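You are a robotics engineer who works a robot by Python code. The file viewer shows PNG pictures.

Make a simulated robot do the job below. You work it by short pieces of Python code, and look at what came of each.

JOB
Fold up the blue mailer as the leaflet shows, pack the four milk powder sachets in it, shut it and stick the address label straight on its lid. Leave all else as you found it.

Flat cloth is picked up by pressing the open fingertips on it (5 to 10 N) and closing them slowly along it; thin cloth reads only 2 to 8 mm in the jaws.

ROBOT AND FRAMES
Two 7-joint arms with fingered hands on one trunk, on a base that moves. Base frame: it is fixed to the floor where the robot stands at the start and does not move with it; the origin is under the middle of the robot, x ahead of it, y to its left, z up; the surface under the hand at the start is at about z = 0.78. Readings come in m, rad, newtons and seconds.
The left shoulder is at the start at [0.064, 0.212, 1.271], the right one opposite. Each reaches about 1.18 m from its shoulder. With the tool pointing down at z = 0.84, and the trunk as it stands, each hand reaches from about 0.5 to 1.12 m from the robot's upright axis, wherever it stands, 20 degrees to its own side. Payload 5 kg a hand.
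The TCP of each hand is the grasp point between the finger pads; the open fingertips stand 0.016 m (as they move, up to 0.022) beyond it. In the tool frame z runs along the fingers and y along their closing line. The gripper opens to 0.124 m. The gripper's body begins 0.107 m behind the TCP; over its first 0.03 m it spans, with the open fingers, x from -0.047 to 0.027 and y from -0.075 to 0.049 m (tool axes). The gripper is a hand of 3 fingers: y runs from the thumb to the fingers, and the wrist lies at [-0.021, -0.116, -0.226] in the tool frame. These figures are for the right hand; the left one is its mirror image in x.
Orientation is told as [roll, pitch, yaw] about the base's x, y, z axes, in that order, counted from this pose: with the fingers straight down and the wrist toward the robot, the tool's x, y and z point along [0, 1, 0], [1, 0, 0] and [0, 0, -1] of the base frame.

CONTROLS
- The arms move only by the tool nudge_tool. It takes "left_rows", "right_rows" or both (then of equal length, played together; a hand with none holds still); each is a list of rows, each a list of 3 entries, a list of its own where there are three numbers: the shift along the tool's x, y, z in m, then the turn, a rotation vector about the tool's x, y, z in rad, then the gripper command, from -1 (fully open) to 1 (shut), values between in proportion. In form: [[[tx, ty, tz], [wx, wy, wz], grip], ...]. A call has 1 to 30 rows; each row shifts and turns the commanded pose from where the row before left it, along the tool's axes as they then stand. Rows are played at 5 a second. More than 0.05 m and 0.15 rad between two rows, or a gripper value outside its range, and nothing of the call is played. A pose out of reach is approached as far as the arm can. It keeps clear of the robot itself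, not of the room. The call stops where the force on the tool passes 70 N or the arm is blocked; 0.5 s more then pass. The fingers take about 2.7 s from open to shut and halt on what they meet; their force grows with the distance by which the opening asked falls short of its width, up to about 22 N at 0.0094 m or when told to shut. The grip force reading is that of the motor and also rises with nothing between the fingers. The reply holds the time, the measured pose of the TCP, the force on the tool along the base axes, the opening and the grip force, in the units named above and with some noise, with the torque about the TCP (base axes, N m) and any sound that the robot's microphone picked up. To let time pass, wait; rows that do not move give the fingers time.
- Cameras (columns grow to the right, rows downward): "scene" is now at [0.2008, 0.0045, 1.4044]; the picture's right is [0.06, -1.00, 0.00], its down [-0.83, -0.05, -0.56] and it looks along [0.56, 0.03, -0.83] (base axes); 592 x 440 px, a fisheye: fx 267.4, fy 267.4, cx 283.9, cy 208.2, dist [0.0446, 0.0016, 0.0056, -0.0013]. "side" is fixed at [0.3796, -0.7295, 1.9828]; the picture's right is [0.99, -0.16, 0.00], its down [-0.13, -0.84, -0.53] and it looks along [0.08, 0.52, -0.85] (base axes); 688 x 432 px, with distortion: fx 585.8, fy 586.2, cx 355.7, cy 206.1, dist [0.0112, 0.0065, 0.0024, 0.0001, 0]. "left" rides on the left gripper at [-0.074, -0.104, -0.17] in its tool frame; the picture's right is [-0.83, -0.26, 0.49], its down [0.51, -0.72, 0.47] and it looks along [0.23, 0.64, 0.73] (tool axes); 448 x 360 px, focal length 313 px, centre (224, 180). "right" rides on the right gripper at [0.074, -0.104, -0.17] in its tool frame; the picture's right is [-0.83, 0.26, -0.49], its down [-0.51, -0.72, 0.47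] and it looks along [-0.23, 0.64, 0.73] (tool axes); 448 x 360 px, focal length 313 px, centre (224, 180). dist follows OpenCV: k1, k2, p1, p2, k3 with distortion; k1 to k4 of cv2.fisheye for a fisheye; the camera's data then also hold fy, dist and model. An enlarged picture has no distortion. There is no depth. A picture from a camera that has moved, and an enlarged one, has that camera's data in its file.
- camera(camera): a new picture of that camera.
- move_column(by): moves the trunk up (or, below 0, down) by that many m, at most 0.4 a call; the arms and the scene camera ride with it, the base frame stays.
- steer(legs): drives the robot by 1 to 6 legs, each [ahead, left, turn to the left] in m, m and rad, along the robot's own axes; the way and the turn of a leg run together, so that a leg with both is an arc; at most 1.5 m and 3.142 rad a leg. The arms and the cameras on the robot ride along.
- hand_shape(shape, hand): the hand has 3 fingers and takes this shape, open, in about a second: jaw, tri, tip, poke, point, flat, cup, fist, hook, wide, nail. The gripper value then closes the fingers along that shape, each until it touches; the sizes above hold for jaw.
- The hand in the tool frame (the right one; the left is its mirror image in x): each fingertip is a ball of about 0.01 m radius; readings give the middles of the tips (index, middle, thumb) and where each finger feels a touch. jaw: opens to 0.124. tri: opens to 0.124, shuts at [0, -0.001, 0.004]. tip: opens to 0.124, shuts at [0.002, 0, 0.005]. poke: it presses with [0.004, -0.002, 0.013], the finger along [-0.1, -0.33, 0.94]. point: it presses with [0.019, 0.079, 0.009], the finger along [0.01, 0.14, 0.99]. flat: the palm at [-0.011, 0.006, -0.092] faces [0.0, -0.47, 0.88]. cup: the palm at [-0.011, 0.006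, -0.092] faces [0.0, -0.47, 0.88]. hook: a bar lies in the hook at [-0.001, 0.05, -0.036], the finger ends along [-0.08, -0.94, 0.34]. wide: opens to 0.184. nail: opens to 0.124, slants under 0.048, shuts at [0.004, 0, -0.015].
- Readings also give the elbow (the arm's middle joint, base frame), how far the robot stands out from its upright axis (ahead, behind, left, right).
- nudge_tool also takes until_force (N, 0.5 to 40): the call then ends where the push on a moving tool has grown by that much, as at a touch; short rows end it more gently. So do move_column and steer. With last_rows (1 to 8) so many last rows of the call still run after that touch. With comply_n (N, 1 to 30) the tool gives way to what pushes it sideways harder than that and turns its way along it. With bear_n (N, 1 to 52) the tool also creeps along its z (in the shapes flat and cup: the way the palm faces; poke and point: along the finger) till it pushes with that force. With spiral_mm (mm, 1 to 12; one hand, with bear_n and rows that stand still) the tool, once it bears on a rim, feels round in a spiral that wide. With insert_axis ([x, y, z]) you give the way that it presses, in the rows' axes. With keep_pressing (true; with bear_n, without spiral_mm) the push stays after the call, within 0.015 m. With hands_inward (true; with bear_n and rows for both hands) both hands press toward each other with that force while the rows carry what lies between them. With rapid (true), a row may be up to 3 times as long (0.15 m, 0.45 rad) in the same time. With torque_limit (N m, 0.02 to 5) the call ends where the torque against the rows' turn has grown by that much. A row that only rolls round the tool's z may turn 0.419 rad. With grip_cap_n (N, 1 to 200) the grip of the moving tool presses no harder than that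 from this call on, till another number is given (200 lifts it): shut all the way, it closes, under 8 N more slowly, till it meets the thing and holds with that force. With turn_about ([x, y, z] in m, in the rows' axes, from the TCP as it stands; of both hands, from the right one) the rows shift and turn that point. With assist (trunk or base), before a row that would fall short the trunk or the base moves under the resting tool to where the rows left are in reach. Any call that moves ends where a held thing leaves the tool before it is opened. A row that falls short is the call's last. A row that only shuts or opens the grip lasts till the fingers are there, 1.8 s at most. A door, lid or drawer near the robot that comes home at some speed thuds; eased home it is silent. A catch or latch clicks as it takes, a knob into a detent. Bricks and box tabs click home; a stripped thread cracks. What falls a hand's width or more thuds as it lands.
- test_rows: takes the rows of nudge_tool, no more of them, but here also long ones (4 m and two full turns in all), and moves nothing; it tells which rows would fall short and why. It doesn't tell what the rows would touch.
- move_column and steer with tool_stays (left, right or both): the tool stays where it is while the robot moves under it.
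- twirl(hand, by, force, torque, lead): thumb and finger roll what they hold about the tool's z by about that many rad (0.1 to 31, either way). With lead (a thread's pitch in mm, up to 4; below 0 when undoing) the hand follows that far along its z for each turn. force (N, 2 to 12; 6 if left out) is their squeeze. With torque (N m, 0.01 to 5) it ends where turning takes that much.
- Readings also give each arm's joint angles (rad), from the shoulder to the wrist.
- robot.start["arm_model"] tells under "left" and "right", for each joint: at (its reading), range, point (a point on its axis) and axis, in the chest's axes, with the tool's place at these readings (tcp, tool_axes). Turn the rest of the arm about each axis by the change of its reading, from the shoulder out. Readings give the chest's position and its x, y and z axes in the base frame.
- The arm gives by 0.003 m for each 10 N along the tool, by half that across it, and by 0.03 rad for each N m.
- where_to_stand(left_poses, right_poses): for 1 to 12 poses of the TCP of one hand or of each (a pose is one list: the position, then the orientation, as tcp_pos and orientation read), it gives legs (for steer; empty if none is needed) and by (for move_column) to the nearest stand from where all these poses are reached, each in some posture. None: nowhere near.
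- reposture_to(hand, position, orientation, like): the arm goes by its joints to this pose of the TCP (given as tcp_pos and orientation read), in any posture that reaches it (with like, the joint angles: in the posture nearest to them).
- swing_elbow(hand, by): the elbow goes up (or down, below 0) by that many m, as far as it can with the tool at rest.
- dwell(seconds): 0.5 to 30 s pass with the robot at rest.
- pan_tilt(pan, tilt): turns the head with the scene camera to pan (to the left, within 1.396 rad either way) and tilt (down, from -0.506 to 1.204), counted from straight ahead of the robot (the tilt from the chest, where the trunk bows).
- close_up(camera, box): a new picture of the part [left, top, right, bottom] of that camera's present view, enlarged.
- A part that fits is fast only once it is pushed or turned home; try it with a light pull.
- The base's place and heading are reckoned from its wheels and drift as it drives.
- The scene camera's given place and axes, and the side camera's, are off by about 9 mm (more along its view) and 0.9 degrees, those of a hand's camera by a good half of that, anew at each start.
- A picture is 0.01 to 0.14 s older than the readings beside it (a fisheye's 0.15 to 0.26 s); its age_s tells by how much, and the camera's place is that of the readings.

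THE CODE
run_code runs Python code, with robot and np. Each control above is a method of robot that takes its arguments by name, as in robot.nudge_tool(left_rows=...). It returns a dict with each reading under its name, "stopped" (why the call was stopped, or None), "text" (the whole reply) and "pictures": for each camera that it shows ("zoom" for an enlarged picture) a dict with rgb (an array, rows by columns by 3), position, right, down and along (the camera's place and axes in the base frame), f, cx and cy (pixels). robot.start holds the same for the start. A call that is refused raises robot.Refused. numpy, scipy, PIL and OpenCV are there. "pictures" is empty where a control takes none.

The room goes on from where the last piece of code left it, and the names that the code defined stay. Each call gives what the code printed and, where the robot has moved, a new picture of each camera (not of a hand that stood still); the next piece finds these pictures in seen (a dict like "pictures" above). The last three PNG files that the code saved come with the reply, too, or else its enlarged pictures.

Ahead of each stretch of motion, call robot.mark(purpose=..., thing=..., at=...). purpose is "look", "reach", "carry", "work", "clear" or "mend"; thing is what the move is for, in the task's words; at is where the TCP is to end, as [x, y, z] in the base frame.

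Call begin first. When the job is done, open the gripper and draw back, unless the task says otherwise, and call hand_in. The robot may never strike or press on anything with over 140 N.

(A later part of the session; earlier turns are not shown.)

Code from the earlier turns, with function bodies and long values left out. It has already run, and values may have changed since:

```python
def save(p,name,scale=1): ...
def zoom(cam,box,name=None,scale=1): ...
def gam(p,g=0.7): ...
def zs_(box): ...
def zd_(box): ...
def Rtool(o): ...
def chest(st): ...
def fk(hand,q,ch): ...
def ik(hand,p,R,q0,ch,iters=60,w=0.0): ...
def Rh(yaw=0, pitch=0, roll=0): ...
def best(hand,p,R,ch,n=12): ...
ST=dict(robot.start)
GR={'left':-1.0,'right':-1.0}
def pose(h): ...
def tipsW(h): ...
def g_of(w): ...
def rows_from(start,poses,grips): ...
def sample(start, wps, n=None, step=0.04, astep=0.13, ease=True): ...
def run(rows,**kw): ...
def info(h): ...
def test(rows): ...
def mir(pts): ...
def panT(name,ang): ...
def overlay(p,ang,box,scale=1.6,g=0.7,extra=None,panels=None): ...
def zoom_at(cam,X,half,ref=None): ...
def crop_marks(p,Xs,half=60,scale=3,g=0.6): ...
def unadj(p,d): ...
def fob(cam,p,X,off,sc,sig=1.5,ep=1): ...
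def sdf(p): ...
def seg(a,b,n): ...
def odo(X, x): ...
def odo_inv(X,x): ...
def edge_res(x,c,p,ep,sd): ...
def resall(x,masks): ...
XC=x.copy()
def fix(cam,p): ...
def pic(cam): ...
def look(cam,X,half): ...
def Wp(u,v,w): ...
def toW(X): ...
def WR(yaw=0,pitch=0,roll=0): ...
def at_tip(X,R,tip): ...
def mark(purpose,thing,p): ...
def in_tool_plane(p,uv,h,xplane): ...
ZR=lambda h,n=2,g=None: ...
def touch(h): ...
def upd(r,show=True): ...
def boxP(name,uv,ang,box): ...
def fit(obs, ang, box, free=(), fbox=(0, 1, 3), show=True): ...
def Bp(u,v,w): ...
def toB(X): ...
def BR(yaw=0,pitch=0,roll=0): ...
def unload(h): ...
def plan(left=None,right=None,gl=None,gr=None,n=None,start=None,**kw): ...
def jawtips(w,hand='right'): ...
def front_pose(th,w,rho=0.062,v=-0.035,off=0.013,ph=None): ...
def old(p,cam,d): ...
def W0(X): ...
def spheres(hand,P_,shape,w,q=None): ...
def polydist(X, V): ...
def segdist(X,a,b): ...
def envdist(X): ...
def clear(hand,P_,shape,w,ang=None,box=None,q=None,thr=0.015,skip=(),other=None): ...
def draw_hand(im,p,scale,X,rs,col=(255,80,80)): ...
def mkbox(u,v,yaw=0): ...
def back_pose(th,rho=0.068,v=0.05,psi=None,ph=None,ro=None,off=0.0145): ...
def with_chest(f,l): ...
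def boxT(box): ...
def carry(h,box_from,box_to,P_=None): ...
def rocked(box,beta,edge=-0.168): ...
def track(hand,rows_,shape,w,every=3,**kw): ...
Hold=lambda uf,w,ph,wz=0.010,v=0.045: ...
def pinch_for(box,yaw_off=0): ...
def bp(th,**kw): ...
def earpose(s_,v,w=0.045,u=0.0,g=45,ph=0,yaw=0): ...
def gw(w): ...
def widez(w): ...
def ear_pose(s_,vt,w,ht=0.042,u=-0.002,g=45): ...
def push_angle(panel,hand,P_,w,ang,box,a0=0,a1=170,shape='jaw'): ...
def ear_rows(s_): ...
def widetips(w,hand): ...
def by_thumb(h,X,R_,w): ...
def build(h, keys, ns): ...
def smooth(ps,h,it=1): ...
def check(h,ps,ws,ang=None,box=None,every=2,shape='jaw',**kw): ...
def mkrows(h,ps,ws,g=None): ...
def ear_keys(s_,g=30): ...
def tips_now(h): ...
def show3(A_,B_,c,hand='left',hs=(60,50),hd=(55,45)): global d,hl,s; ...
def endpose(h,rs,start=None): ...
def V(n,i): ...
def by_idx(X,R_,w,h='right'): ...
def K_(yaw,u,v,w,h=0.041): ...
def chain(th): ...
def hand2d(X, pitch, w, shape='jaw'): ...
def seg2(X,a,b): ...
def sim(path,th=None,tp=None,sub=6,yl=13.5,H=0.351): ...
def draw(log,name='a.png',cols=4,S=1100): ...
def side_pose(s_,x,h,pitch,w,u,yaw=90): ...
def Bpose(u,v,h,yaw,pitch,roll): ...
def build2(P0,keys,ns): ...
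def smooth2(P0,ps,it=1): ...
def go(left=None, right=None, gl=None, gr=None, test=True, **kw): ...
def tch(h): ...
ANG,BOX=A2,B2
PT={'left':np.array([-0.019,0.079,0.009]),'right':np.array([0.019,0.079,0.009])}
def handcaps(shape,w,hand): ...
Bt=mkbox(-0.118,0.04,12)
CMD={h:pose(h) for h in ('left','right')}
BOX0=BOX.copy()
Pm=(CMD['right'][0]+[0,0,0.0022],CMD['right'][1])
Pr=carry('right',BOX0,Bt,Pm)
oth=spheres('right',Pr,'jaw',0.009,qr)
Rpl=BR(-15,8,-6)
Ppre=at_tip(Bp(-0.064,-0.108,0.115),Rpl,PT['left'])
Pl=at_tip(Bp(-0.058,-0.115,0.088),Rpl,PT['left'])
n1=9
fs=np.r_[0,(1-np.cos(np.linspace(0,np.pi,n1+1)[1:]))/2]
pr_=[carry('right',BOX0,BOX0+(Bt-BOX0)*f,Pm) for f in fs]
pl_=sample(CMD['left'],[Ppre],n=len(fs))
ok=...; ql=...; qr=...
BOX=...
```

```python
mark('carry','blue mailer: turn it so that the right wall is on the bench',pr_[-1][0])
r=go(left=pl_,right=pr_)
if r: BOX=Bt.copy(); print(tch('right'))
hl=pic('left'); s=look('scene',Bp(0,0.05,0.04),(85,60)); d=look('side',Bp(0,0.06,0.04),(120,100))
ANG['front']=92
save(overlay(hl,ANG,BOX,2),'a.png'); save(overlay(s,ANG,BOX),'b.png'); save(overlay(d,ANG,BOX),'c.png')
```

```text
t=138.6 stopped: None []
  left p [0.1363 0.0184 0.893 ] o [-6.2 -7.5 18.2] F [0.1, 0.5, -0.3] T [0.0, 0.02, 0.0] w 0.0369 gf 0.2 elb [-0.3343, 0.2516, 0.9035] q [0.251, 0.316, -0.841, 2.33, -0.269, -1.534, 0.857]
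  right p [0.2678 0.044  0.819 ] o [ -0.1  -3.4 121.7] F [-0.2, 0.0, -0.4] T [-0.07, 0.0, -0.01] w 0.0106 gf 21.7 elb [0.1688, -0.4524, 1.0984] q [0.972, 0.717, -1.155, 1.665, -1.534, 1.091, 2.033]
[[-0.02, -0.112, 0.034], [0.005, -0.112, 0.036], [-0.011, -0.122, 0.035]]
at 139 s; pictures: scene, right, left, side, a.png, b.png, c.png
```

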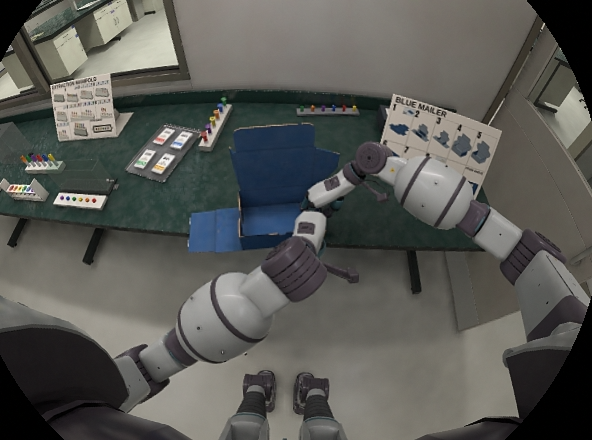

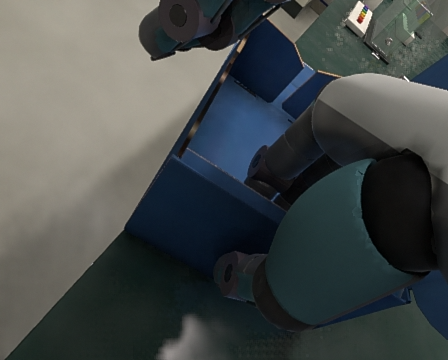

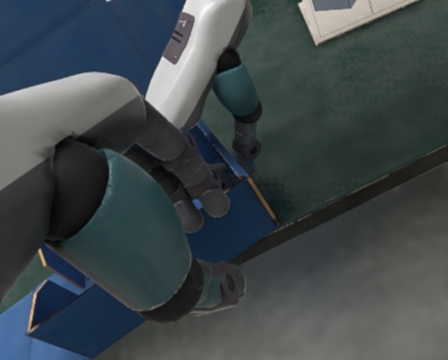

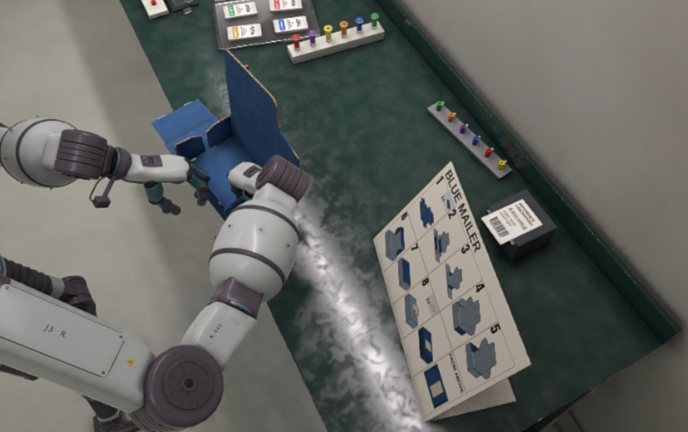

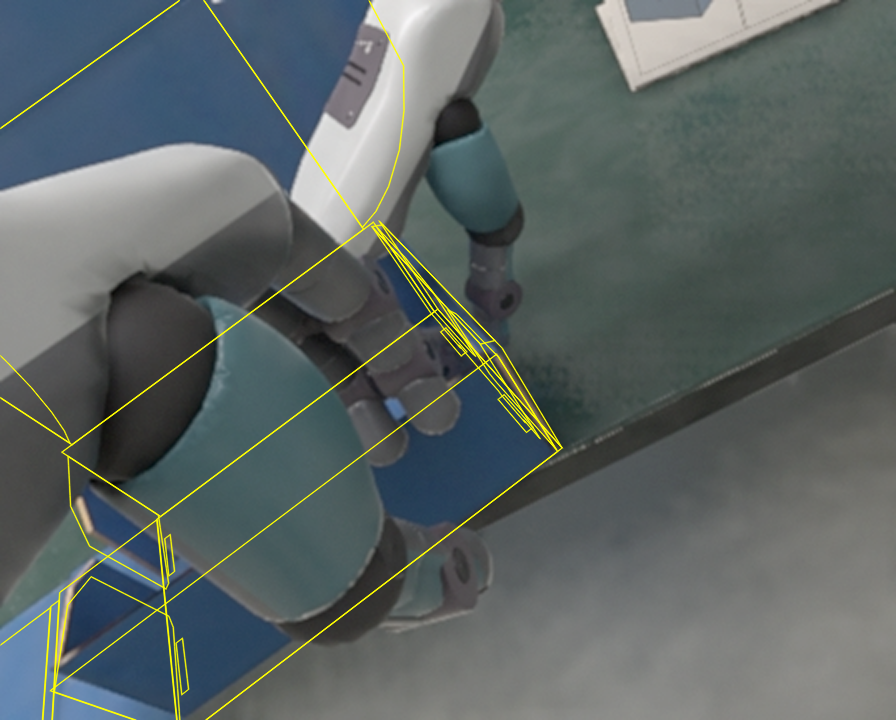

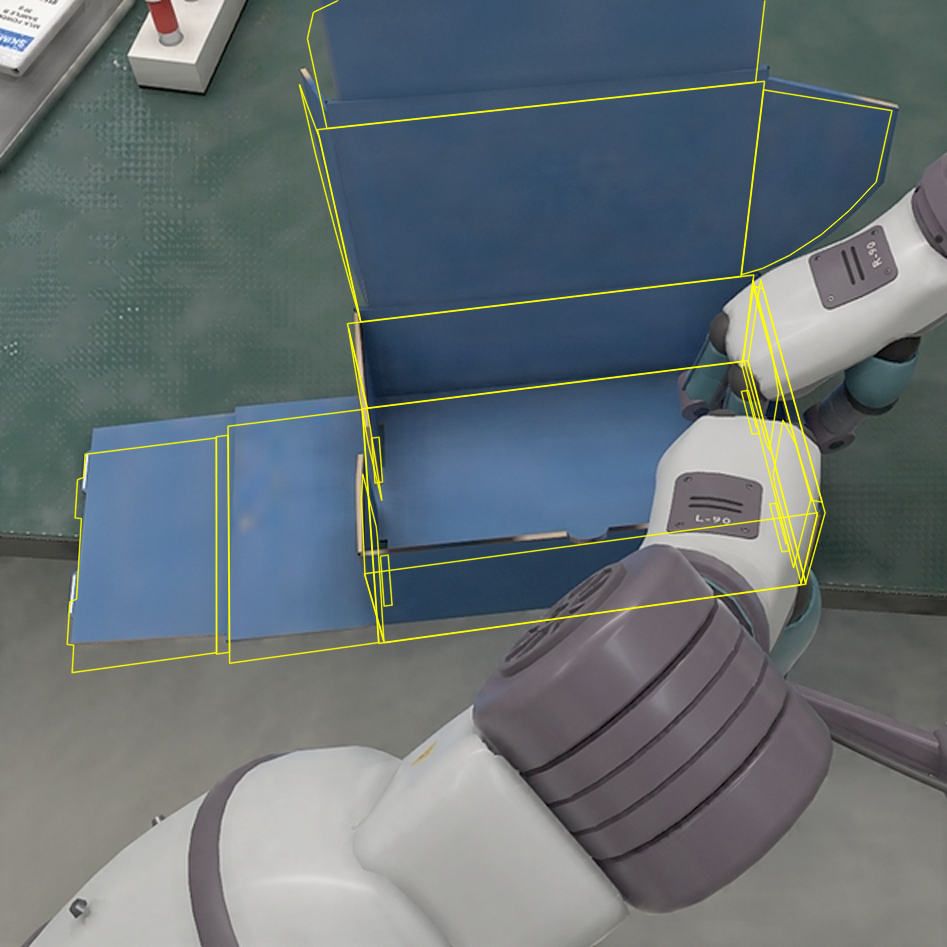

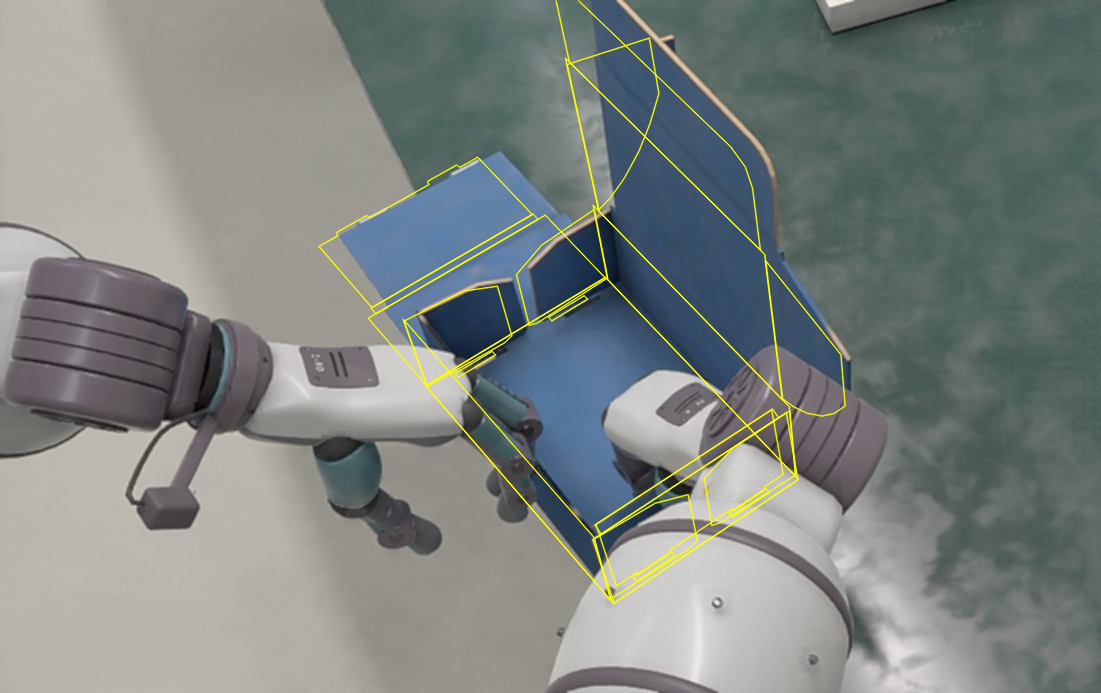

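```python
obs=[(s,1.6,'inL',V('inL',1),(74,641)),(s,1.6,'inL',V('inL',10),(93,429)),(s,1.6,'outL',V('outL',2),(236,407)),(s,1.6,'outL',V('outL',1),(229,638)),(d,1.6,'inL',V('inL',1),(339,235)),(d,1.6,'inL',V('inL',10),(501,152)),
 (hl,2,'outR',V('outR',0),(552,443)),(hl,2,'outR',V('outR',1),(498,357)),(s,1.6,'efL',V('efL',5),(361,550)),(s,1.6,'ebL',V('ebL',5),(357,315)),(s,1.6,'lid',V('lid',2),(768,70)),(s,1.6,'duR',V('duR',6),(898,106)),(d,1.6,'efL',V('efL',5),(420,317)),(d,1.6,'efL',V('efL',3),(511,280)),(d,1.6,'ebL',V('ebL',3),(529,266)),(s,1.6,'efL',V('efL',3),(361,456))]
ANG,BOX=fit(obs,ANG,BOX,free=('front','back','lid','efL','ebL'))
print(tch('right'))
mark('reach','blue mailer: spine of the right wall',CMD['left'][0])
r=upd(robot.hand_shape(shape='point',hand='left')); GR['left']=-1.0; info('left'); print(ST['left_fingertips'],toB(tipsW('left')))
hr=pic('right'); hl=pic('left'); save(overlay(hl,ANG,BOX,2,panels=['spR']),'a.png'); save(overlay(hr,ANG,BOX,2,g=0.55,panels=['spR']),'b.png')
```

```text
res [[-1, 2], [1, 0], [0, -1], [-1, 1], [0, -1], [-1, -2], [5, 2], [-1, -11], [1, 3], [-1, -2], [3, 0], [1, -1], [0, -6], [2, -2], [-1, 1], [0, 0]]
box W [-0.1105  0.0399  0.002 ] yaw 9.9 [] {'front': 93.4, 'back': 88.0, 'efL': 88.7, 'efR': 90.0, 'lid': -2.0, 'duL': -80.1, 'duR': -1.9, 'ebL': 91.3, 'ebR': 90.0, 'outR': 90.0, 'spR': 61.0, 'inR': 119.0}
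[[-0.023, -0.111, 0.034], [0.002, -0.111, 0.036], [-0.014, -0.121, 0.035]]
t=140.2 stopped: None []
  left p [0.1365 0.0185 0.8932] o [-6.  -7.8 18.2] F [0.0, 0.7, -0.6] T [-0.02, -0.01, -0.03] w 0.0002 gf 0.1 elb [-0.3343, 0.2516, 0.9035] q [0.251, 0.314, -0.845, 2.328, -0.278, -1.534, 0.857]
[[-0.0186, 0.0794, -0.001], [0.0133, -0.0096, -0.0638], [-0.0237, 0.0388, -0.0315]] [[-0.0674 -0.1069  0.126 ]
 [-0.1536 -0.0496  0.1724]
 [-0.1112 -0.0996  0.151 ]]
at 140 s; pictures: scene, left, side, a.png, b.png
```

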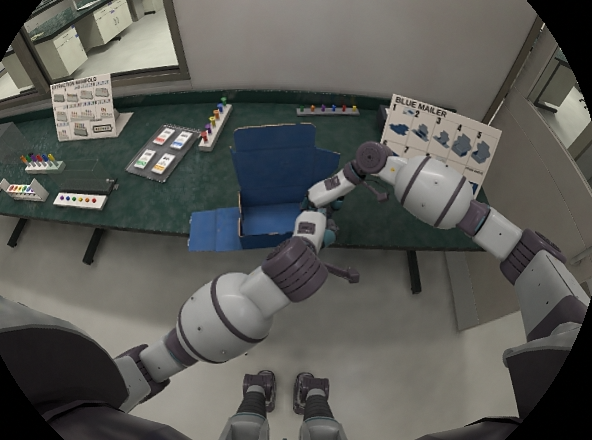

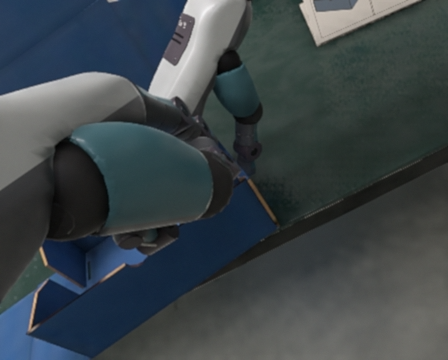

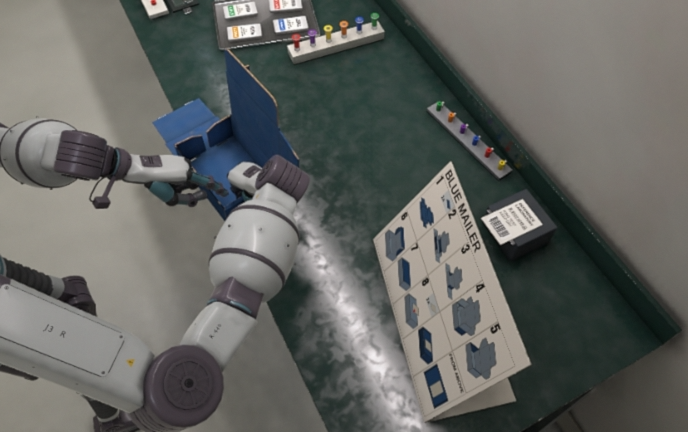

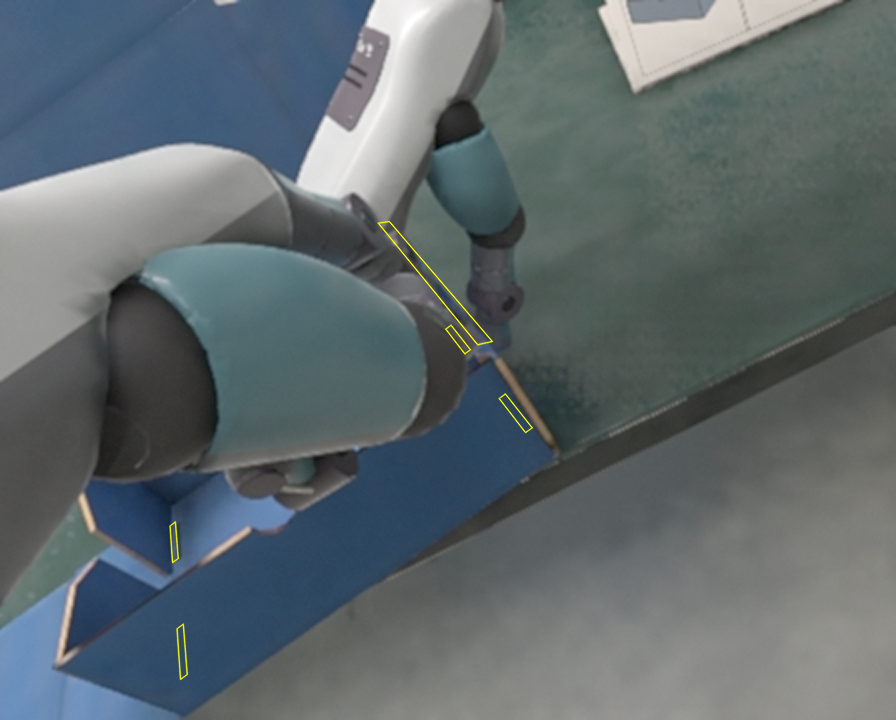

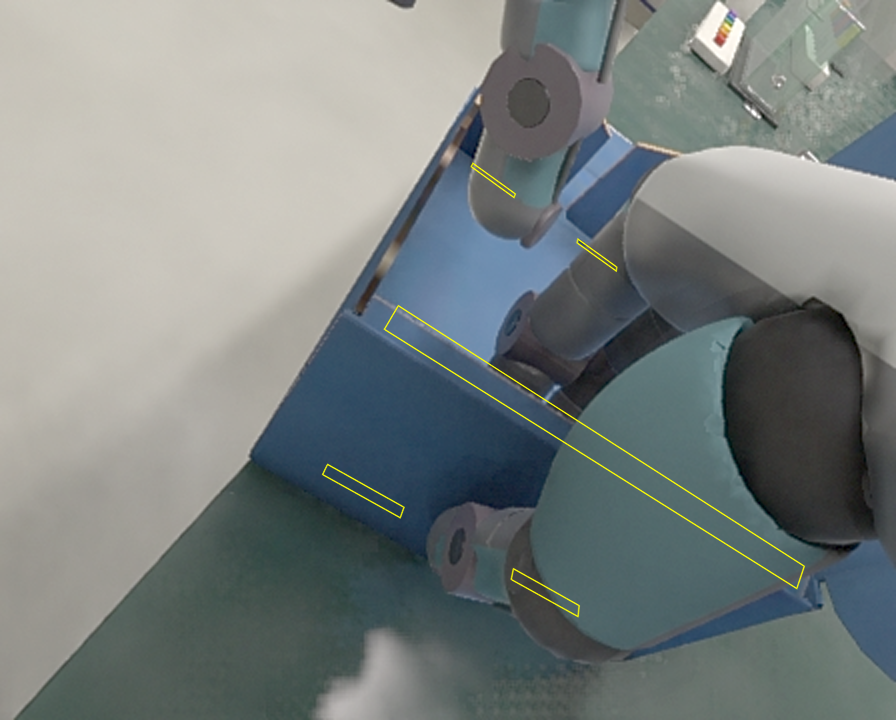

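```python
tipL=np.array(ST['left_fingertips'][0]); CMD['left']=pose('left'); Rq=CMD['left'][1]
pl_=build2(CMD['left'],[at_tip(Bp(-0.06,-0.1145,0.106),Rq,tipL),at_tip(Bp(-0.06,-0.1145,0.085),Rq,tipL)],[3,7])
Pd=(CMD['right'][0]-[0,0,0.003],CMD['right'][1]); pr_=build2(CMD['right'],[Pd,Pd],[3,7])
mark('work','blue mailer: press the right tabs home',pl_[-3][0])
r=go(left=pl_,right=pr_,until_force=25,grip_cap_n=10)
print(toB(tipsW('left'))[0],tch('left'),tch('right'))
z=fix('right',zoom('right',[130,60,290,220])); save(gam(z,0.5),'a.png',1.8)
```

```text
t=143.0 stopped: None []
  left p [0.1473 0.0145 0.8578] o [-6.6 -9.5 18.3] F [-4.0, -0.3, 12.4] T [0.09, -0.97, 0.0] w 0.0002 gf 0.1 elb [-0.35, 0.2523, 0.9029] q [0.227, 0.33, -0.862, 2.255, -0.319, -1.415, 0.906]
  right p [0.2684 0.0417 0.819 ] o [ -0.2  -3.4 121.6] F [2.6, -0.2, 3.2] T [-0.05, 0.02, 0.01] w 0.0109 gf 10.1 elb [0.1671, -0.4518, 1.0987] q [0.97, 0.716, -1.154, 1.663, -1.536, 1.089, 2.032]
[-0.0604 -0.1156  0.0929] [[-0.06, -0.115, 0.085], None, None] [[-0.023, -0.113, 0.034], [0.002, -0.115, 0.036], [-0.014, -0.123, 0.035]]
at 143 s; pictures: scene, left, side, a.png
```

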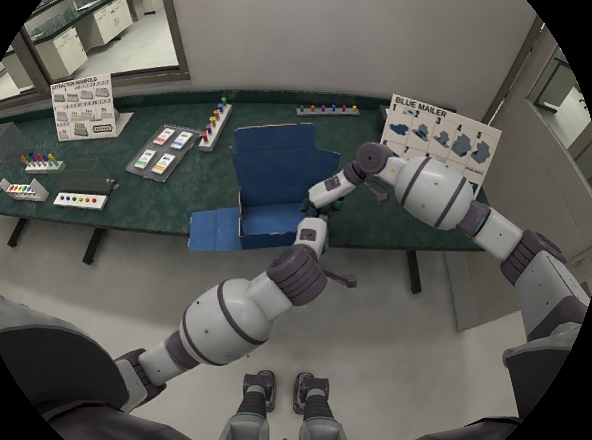

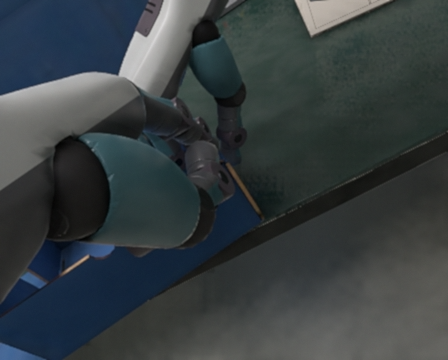

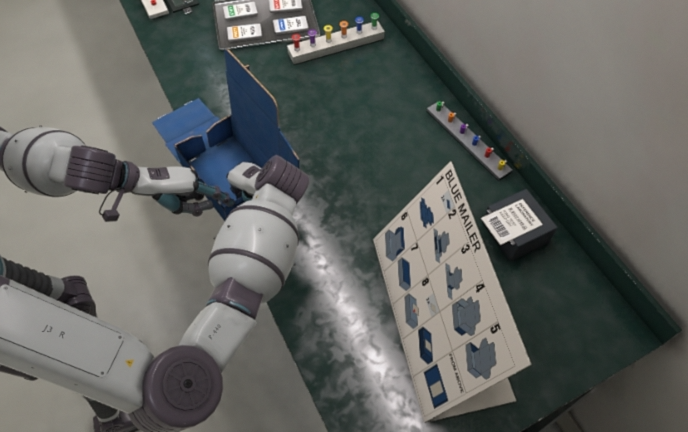

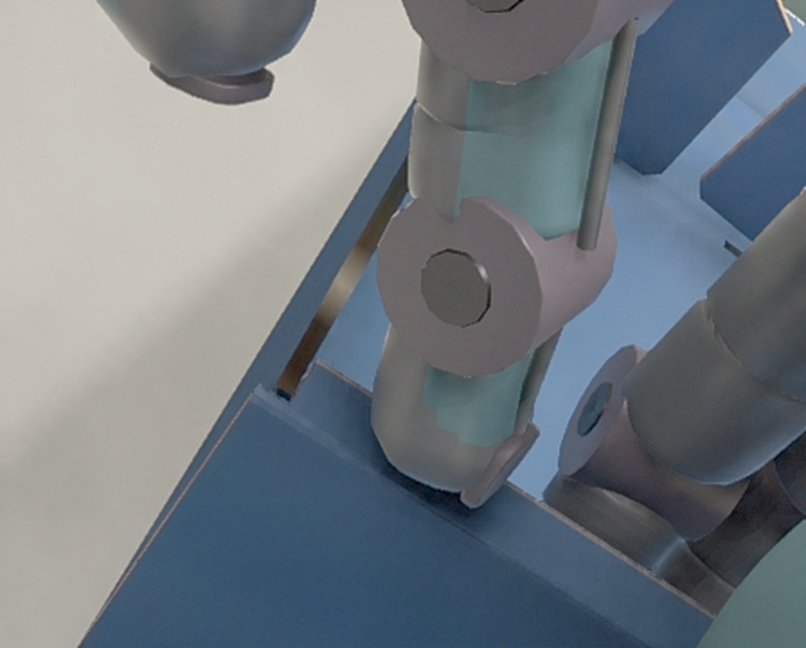

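```python
pl_=build2(CMD['left'],[(CMD['left'][0]-[0,0,0.009],CMD['left'][1])],[4])
r=go(left=pl_,until_force=16)
print(toB(tipsW('left'))[0],tch('left'),tch('right')); info('right')
z=fix('right',zoom('right',[130,110,240,200])); save(gam(z,0.5),'a.png',1.8)
```

```text
t=144.3 stopped: None []
  left p [0.1475 0.0136 0.8534] o [ -6.9 -10.8  18.2] F [-4.2, 0.2, 18.0] T [0.14, -1.53, -0.01] w 0.0002 gf 0.0 elb [-0.3542, 0.2568, 0.9036] q [0.215, 0.339, -0.866, 2.248, -0.342, -1.381, 0.92]
[-0.0595 -0.1186  0.0911] [[-0.06, -0.117, 0.085], None, None] [[-0.023, -0.114, 0.034], [0.001, -0.113, 0.036], [-0.015, -0.123, 0.034]]
  right p [0.2681 0.0413 0.8187] o [ -0.2  -3.4 121.7] F [2.2, -1.9, 2.1] T [0.03, -0.01, -0.03] w 0.0108 gf 9.6 elb [0.1671, -0.4518, 1.0987] q [0.97, 0.716, -1.155, 1.663, -1.536, 1.089, 2.033]
at 144 s; pictures: scene, left, side, a.png
```

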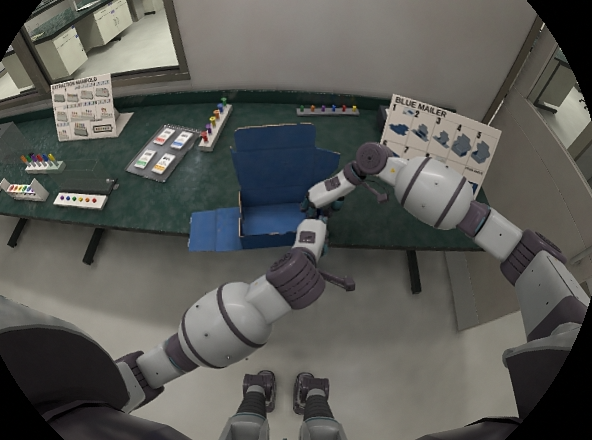

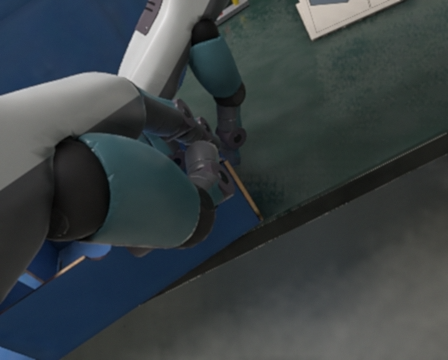

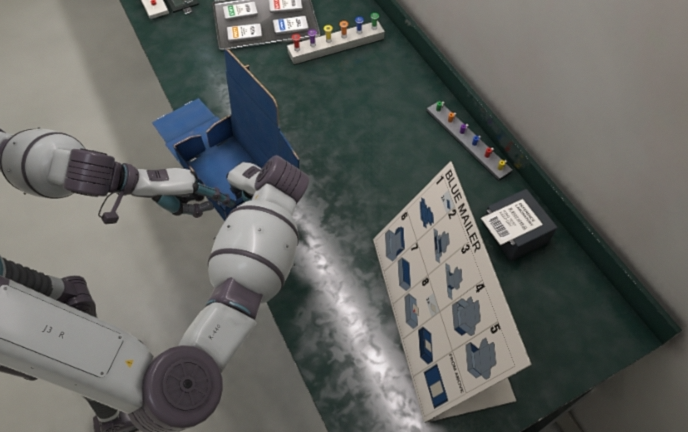

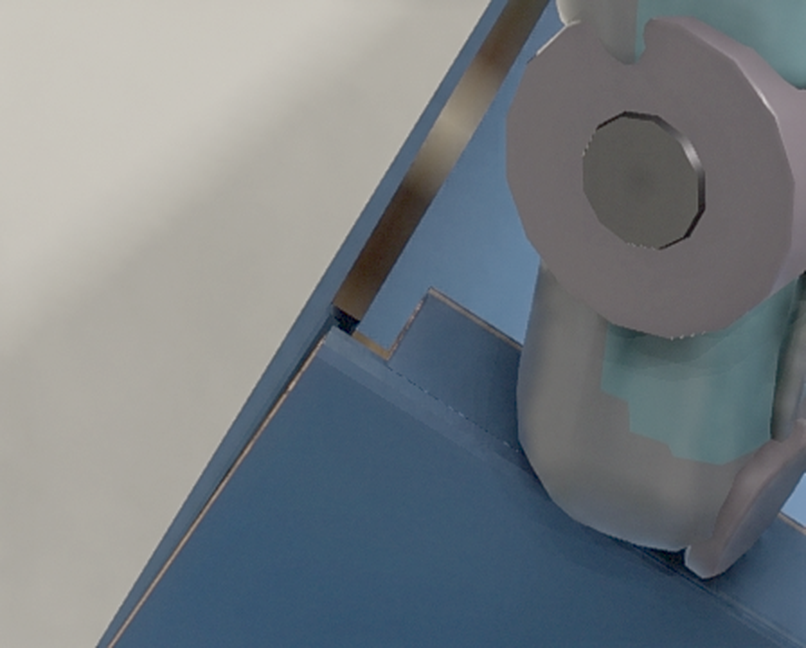

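```python
pl_=build2(CMD['left'],[at_tip(Bp(-0.061,-0.1145,0.097),Rq,tipL),at_tip(Bp(-0.061,-0.112,0.097),Rq,tipL)],[2,1])
r=go(left=pl_)
print(toB(tipsW('left'))[0],tch('left'),tch('right'))
pl_=build2(CMD['left'],[at_tip(Bp(-0.065,-0.1075,0.060),Rq,tipL)],[10])
r=go(left=pl_,right=[CMD['right']]*10,until_force=34,grip_cap_n=6)
print(toB(tipsW('left'))[0],tch('left'),tch('right')); print([l for l in r['text'].split('\n') if 'ound' in l or 'click' in l])
z=fix('right',zoom('right',[130,110,240,200])); save(gam(z,0.5),'a.png',1.8)
```

```text
t=146.1 stopped: None []
  left p [0.1444 0.0173 0.8651] o [-6.2 -7.9 18.2] F [0.1, -0.1, -0.5] T [-0.02, 0.01, 0.02] w 0.1189 gf 0.1 elb [-0.3386, 0.2553, 0.9026] q [0.241, 0.326, -0.855, 2.269, -0.288, -1.464, 0.888]
[-0.0632 -0.1117  0.0967] [] [[-0.021, -0.112, 0.034], [0.003, -0.111, 0.036], [-0.013, -0.12, 0.035]]
t=148.6 stopped: None ['heard: click, click']
  left p [0.1404 0.0171 0.8426] o [ -7.7 -12.8  18. ] F [-5.7, 0.1, 28.3] T [0.14, -2.76, -0.01] w 0.0 gf 0.0 elb [-0.3734, 0.2607, 0.906] q [0.178, 0.367, -0.867, 2.243, -0.382, -1.306, 0.955]
  right p [0.2683 0.0433 0.8173] o [ -0.2  -3.2 121.8] F [3.6, -2.0, 1.7] T [-0.01, 0.02, -0.04] w 0.0091 gf 6.6 elb [0.1671, -0.4518, 1.0987] q [0.969, 0.714, -1.155, 1.66, -1.536, 1.087, 2.03]
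[-0.0611 -0.1118  0.0869] [[-0.056, -0.118, 0.083], None, None] [[-0.022, -0.114, 0.031], [0.001, -0.114, 0.034], [-0.012, -0.123, 0.033]]
['heard: click, click']
at 149 s; pictures: scene, left, side, a.png
```

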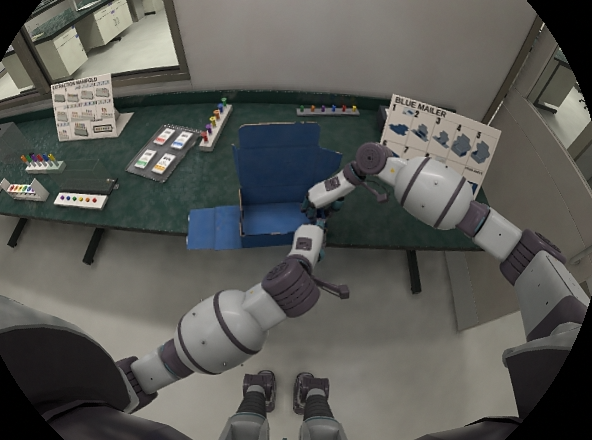

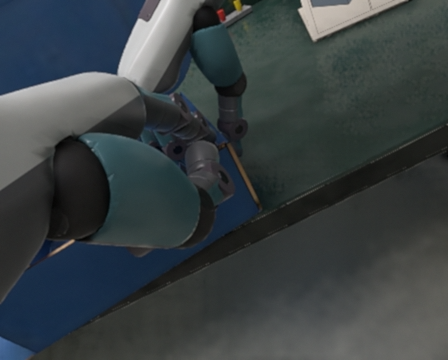

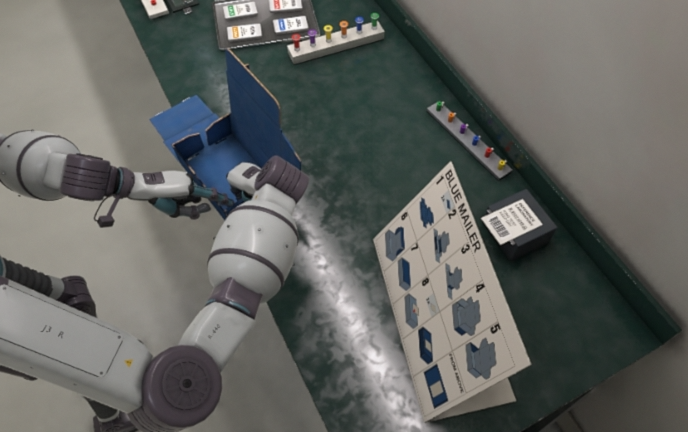

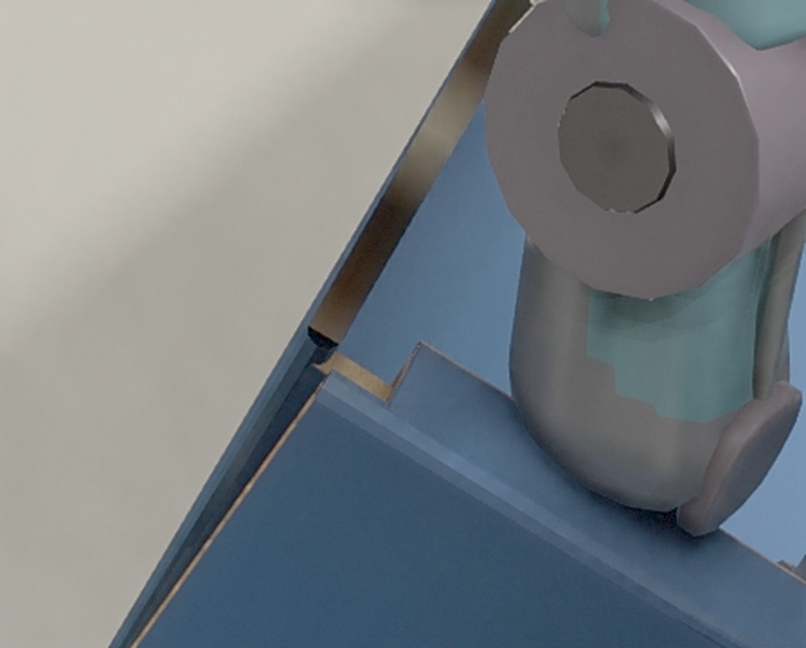

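```python
ANG.update(spR=88,inR=92,front=90)
Rh_=BR(90,-8,0); wH=0.11
Ph=by_idx(Bp(-0.02,-0.052,0.005),Rh_,wH); Pu=(Ph[0]+[0,0,0.022],Rh_)
pr_=build2(CMD['right'],[Pu,Ph],[6,4])
Pup=at_tip(Bp(-0.095,-0.03,0.15),BR(-15,10,-6),tipL)
pl_=smooth2(CMD['left'],build2(CMD['left'],[at_tip(Bp(-0.064,-0.111,0.115),Rq,tipL),Pup],[4,6]))
qr,e=ik('right',*Ph,ST['right_joint angles'],chest(ST)); print(e,qr.round(2),clear('right',Ph,'jaw',wH,ANG,BOX,qr)); oth=spheres('right',Pu,'jaw',wH,qr)
ql=ST['left_joint angles']
for P_ in pl_[3::2]:
    ql,e=ik('left',*P_,ql,chest(ST)); print('e%.3f'%e,ql[3].round(2),clear('left',P_,'point',0,ANG,BOX,ql,other=oth))
print(clear('left',Pup,'jaw',0.124,ANG,BOX,ql,other=oth))
```

```text
0.00011059855729410358 [ 1.03  0.67 -1.26  1.67 -1.74  1.12  2.23] ['table/mid0 -5', 'base/mid0 -8']
e0.000 2.3 ['OTHER/idx0 30']
e0.000 2.37 ['OTHER/idx0 29']
e0.000 2.43 []
e0.002 2.49 []
[]
at 149 s; pictures: none, as the robot has not moved
```

```python
Pup=at_tip(Bp(-0.062,0.03,0.122),BR(-22,5,-8),tipL)
pl_=smooth2(CMD['left'],build2(CMD['left'],[at_tip(Bp(-0.064,-0.111,0.115),Rq,tipL),Pup],[4,6]))
ql=ST['left_joint angles']; ok=True
for P_ in pl_[3::2]:
    ql,e=ik('left',*P_,ql,chest(ST)); print('e%.3f'%e,ql[3].round(2),clear('left',P_,'point',0,ANG,BOX,ql,other=oth)); ok&=e<1e-3
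print(clear('left',Pup,'jaw',0.124,ANG,BOX,ql,other=oth))
if ok:
    mark('reach','blue mailer: hold its base for the left side wall',Ph[0])
    r=go(left=pl_,right=pr_,gr=[GR['right']]+[gw(wH)]*9,grip_cap_n=200)
    print(toB(tipsW('right')),tch('right'))
    r=upd(robot.hand_shape(shape='jaw',hand='left')); GR['left']=-1.0; info('left'); info('right')
    hl=pic('left'); s=look('scene',Bp(0,0.05,0.04),(85,60)); d=look('side',Bp(0,0.06,0.04),(120,100))
    save(overlay(hl,ANG,BOX,2),'a.png'); save(overlay(s,ANG,BOX),'b.png'); save(overlay(d,ANG,BOX),'c.png')
```

```text
e0.000 2.3 ['spR/idx0 15', 'OTHER/idx0 28']
e0.000 2.37 ['OTHER/idx0 20']
e0.000 2.42 ['OTHER/idx0 31']
e0.000 2.45 []
[]
t=151.9 stopped: None []
  left p [0.0727 0.1528 0.892 ] o [-8.1 -4.9  9. ] F [-0.3, -0.5, 0.5] T [0.0, 0.03, 0.01] w 0.0 gf 0.0 elb [-0.4345, 0.4134, 0.9944] q [0.148, 0.74, -0.585, 2.452, 0.185, -1.258, 0.806]
  right p [0.2723 0.0445 0.8063] o [ -0.9   6.8 119.9] F [2.9, -5.4, 15.7] T [0.83, 0.27, -0.03] w 0.1093 gf 0.1 elb [0.1831, -0.4361, 1.1058] q [1.031, 0.686, -1.244, 1.689, -1.731, 1.11, 2.22]
[[-0.0174 -0.0557  0.0128]
 [ 0.0061 -0.054   0.0139]
 [-0.0104 -0.1844  0.0302]] [None, [0.001, -0.054, 0.003], None]
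t=152.8 stopped: None []
  left p [0.0727 0.1529 0.8924] o [-8.1 -5.   8.9] F [-0.8, 0.3, -0.1] T [-0.02, 0.02, 0.0] w 0.1169 gf 0.1 elb [-0.4305, 0.4142, 0.9927] q [0.148, 0.74, -0.585, 2.452, 0.185, -1.258, 0.806]
  right p [0.272  0.0445 0.8065] o [ -0.8   6.6 119.9] F [1.5, -4.4, 14.9] T [0.91, 0.28, 0.02] w 0.1103 gf 0.1 elb [0.1831, -0.4361, 1.1058] q [1.031, 0.688, -1.243, 1.691, -1.73, 1.108, 2.217]
at 153 s; pictures: scene, right, left, side, a.png, b.png, c.png
```

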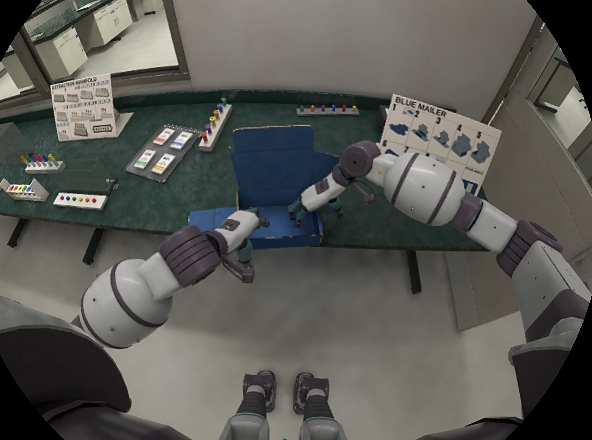

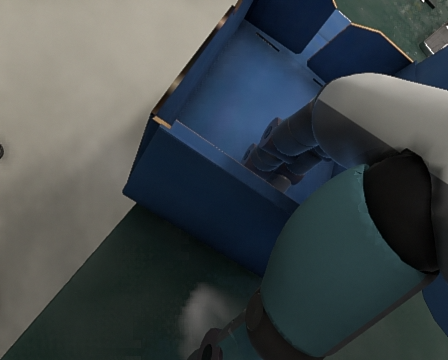

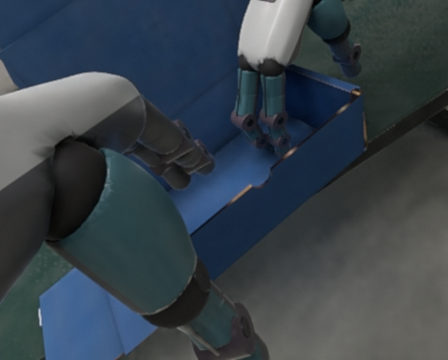

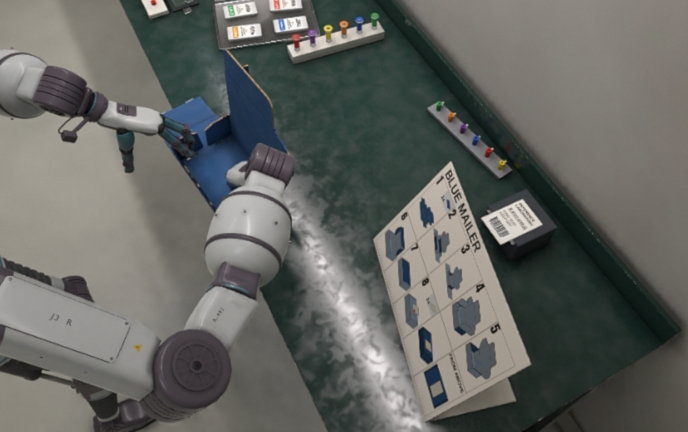

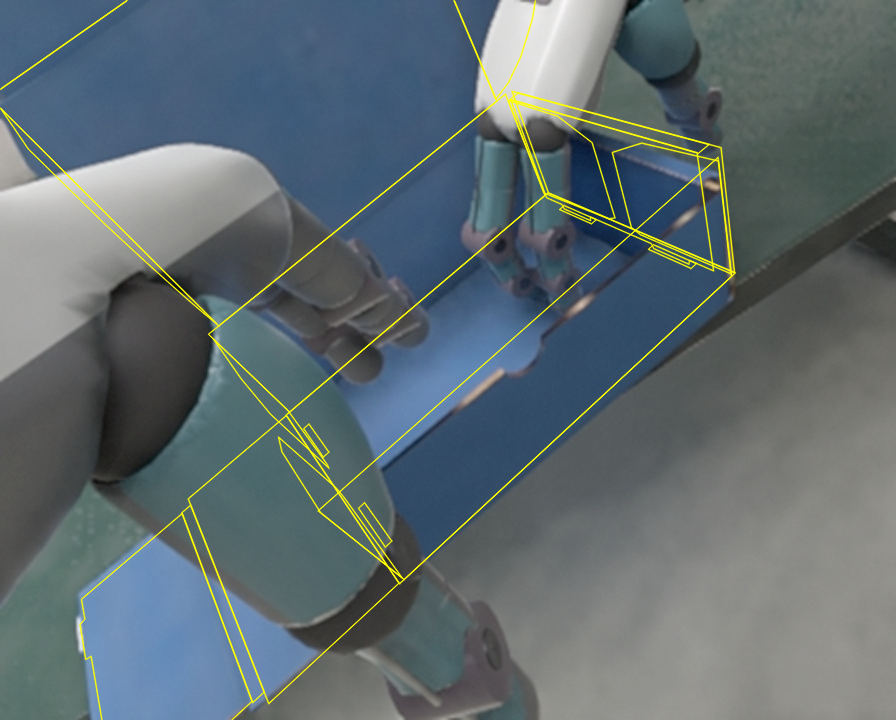

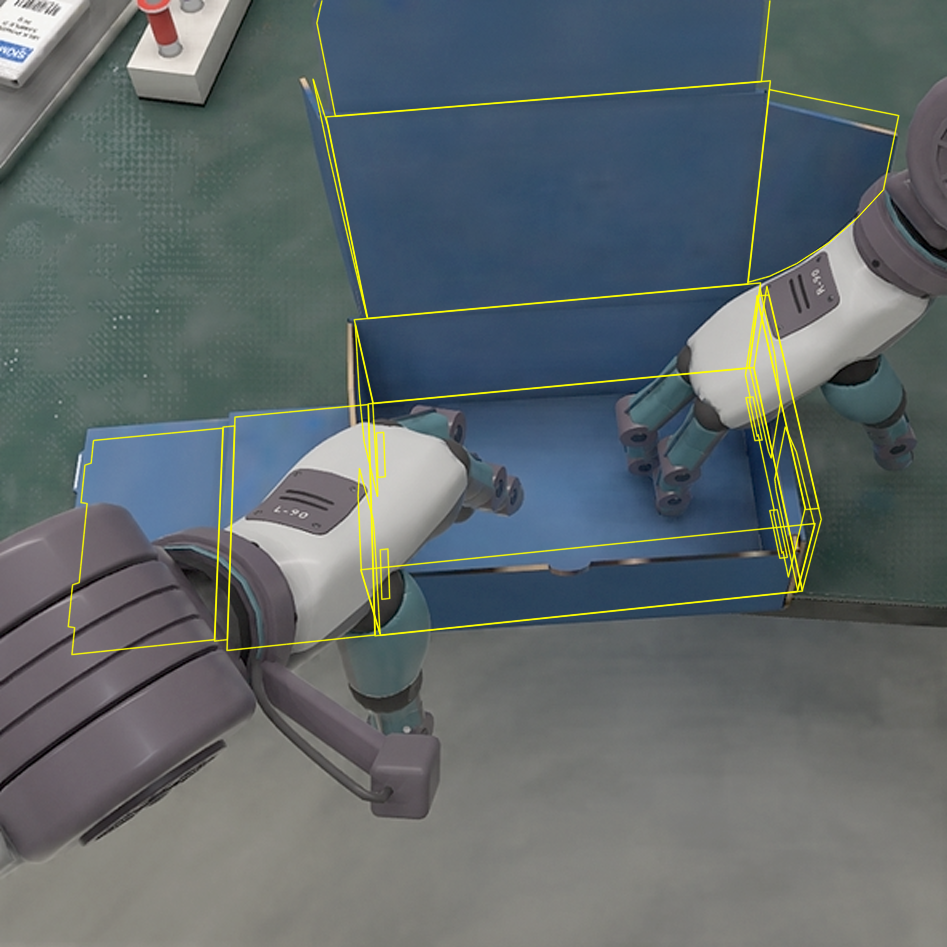

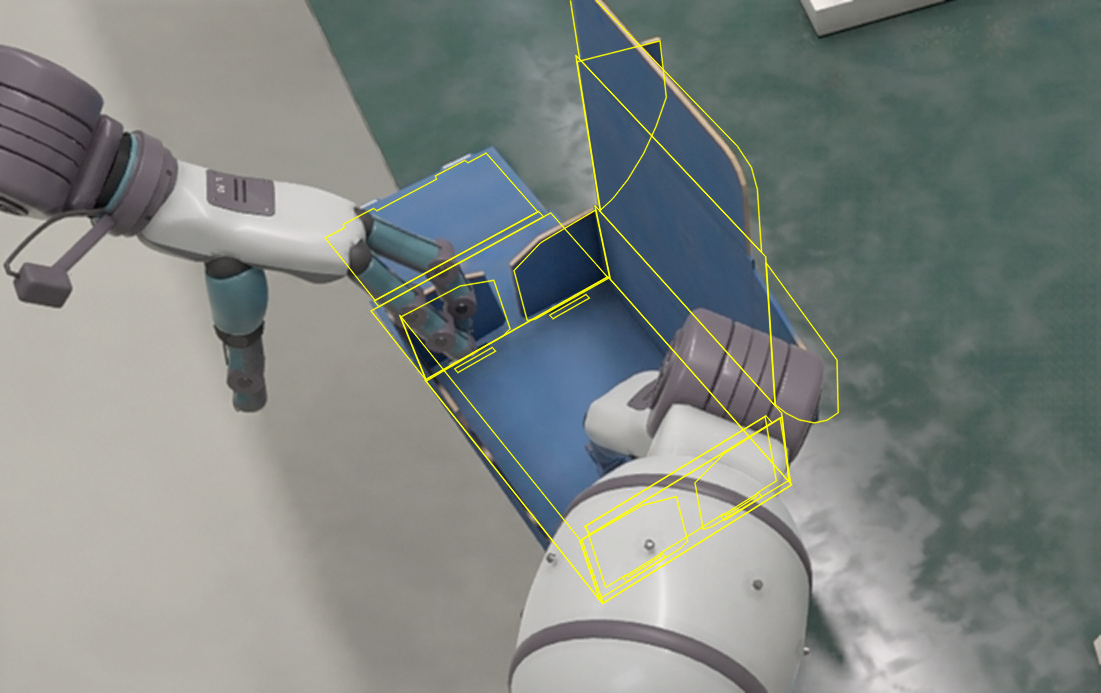

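```python
hr=pic('right')
obs=[(s,1.6,'inL',V('inL',10),(87,430)),(s,1.6,'outL',V('outL',2),(230,412)),(d,1.6,'inL',V('inL',10),(492,147)),(s,1.6,'outR',V('outR',0),(786,606)),(s,1.6,'outR',V('outR',1),(805,540)),
 (hl,2,'outR',V('outR',0),(731,298)),(hl,2,'inL',V('inL',10),(80,593)),(hl,2,'front',V('front',2),(716,186)),(s,1.6,'front',V('front',2),(797,548)),(s,1.6,'ebL',V('ebL',5),(352,322)),(s,1.6,'lid',V('lid',2),(767,99)),(s,1.6,'duR',V('duR',6),(896,134)),
 (hr,1,'outR',V('outR',0),(123,192)),(hr,1,'front',V('front',2),(153,113)),(d,1.6,'efL',V('efL',3),(483,274)),(d,1.6,'ebL',V('ebL',3),(513,266))]
ANG,BOX=fit(obs,ANG,BOX,free=('front','back','lid','efL','ebL'))
save(overlay(hl,ANG,BOX,2),'a.png'); save(overlay(s,ANG,BOX),'b.png'); save(overlay(hr,ANG,BOX,2,g=0.55),'c.png')
print(toW(Bp(-0.07,0.288,0)),toW(Bp(-0.02,0.25,0)))
```

```text
res [[1, 0], [-1, 0], [1, -2], [0, 3], [-2, -1], [5, -5], [-6, 1], [12, -4], [1, 3], [-3, 0], [0, -1], [2, 1], [4, -5], [6, 1], [1, -1], [1, -1]]
box W [-0.1165  0.0467  0.002 ] yaw 7.3 [] {'front': 86.6, 'back': 86.8, 'efL': 90.0, 'efR': 90.0, 'lid': 0.5, 'duL': -80.1, 'duR': -1.9, 'ebL': 94.6, 'ebR': 90.0, 'outR': 90.0, 'spR': 88.0, 'inR': 92.0}
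[-0.2226  0.3234  0.    ] [-0.1682  0.2921  0.    ]
at 153 s; pictures: a.png, b.png, c.png
```

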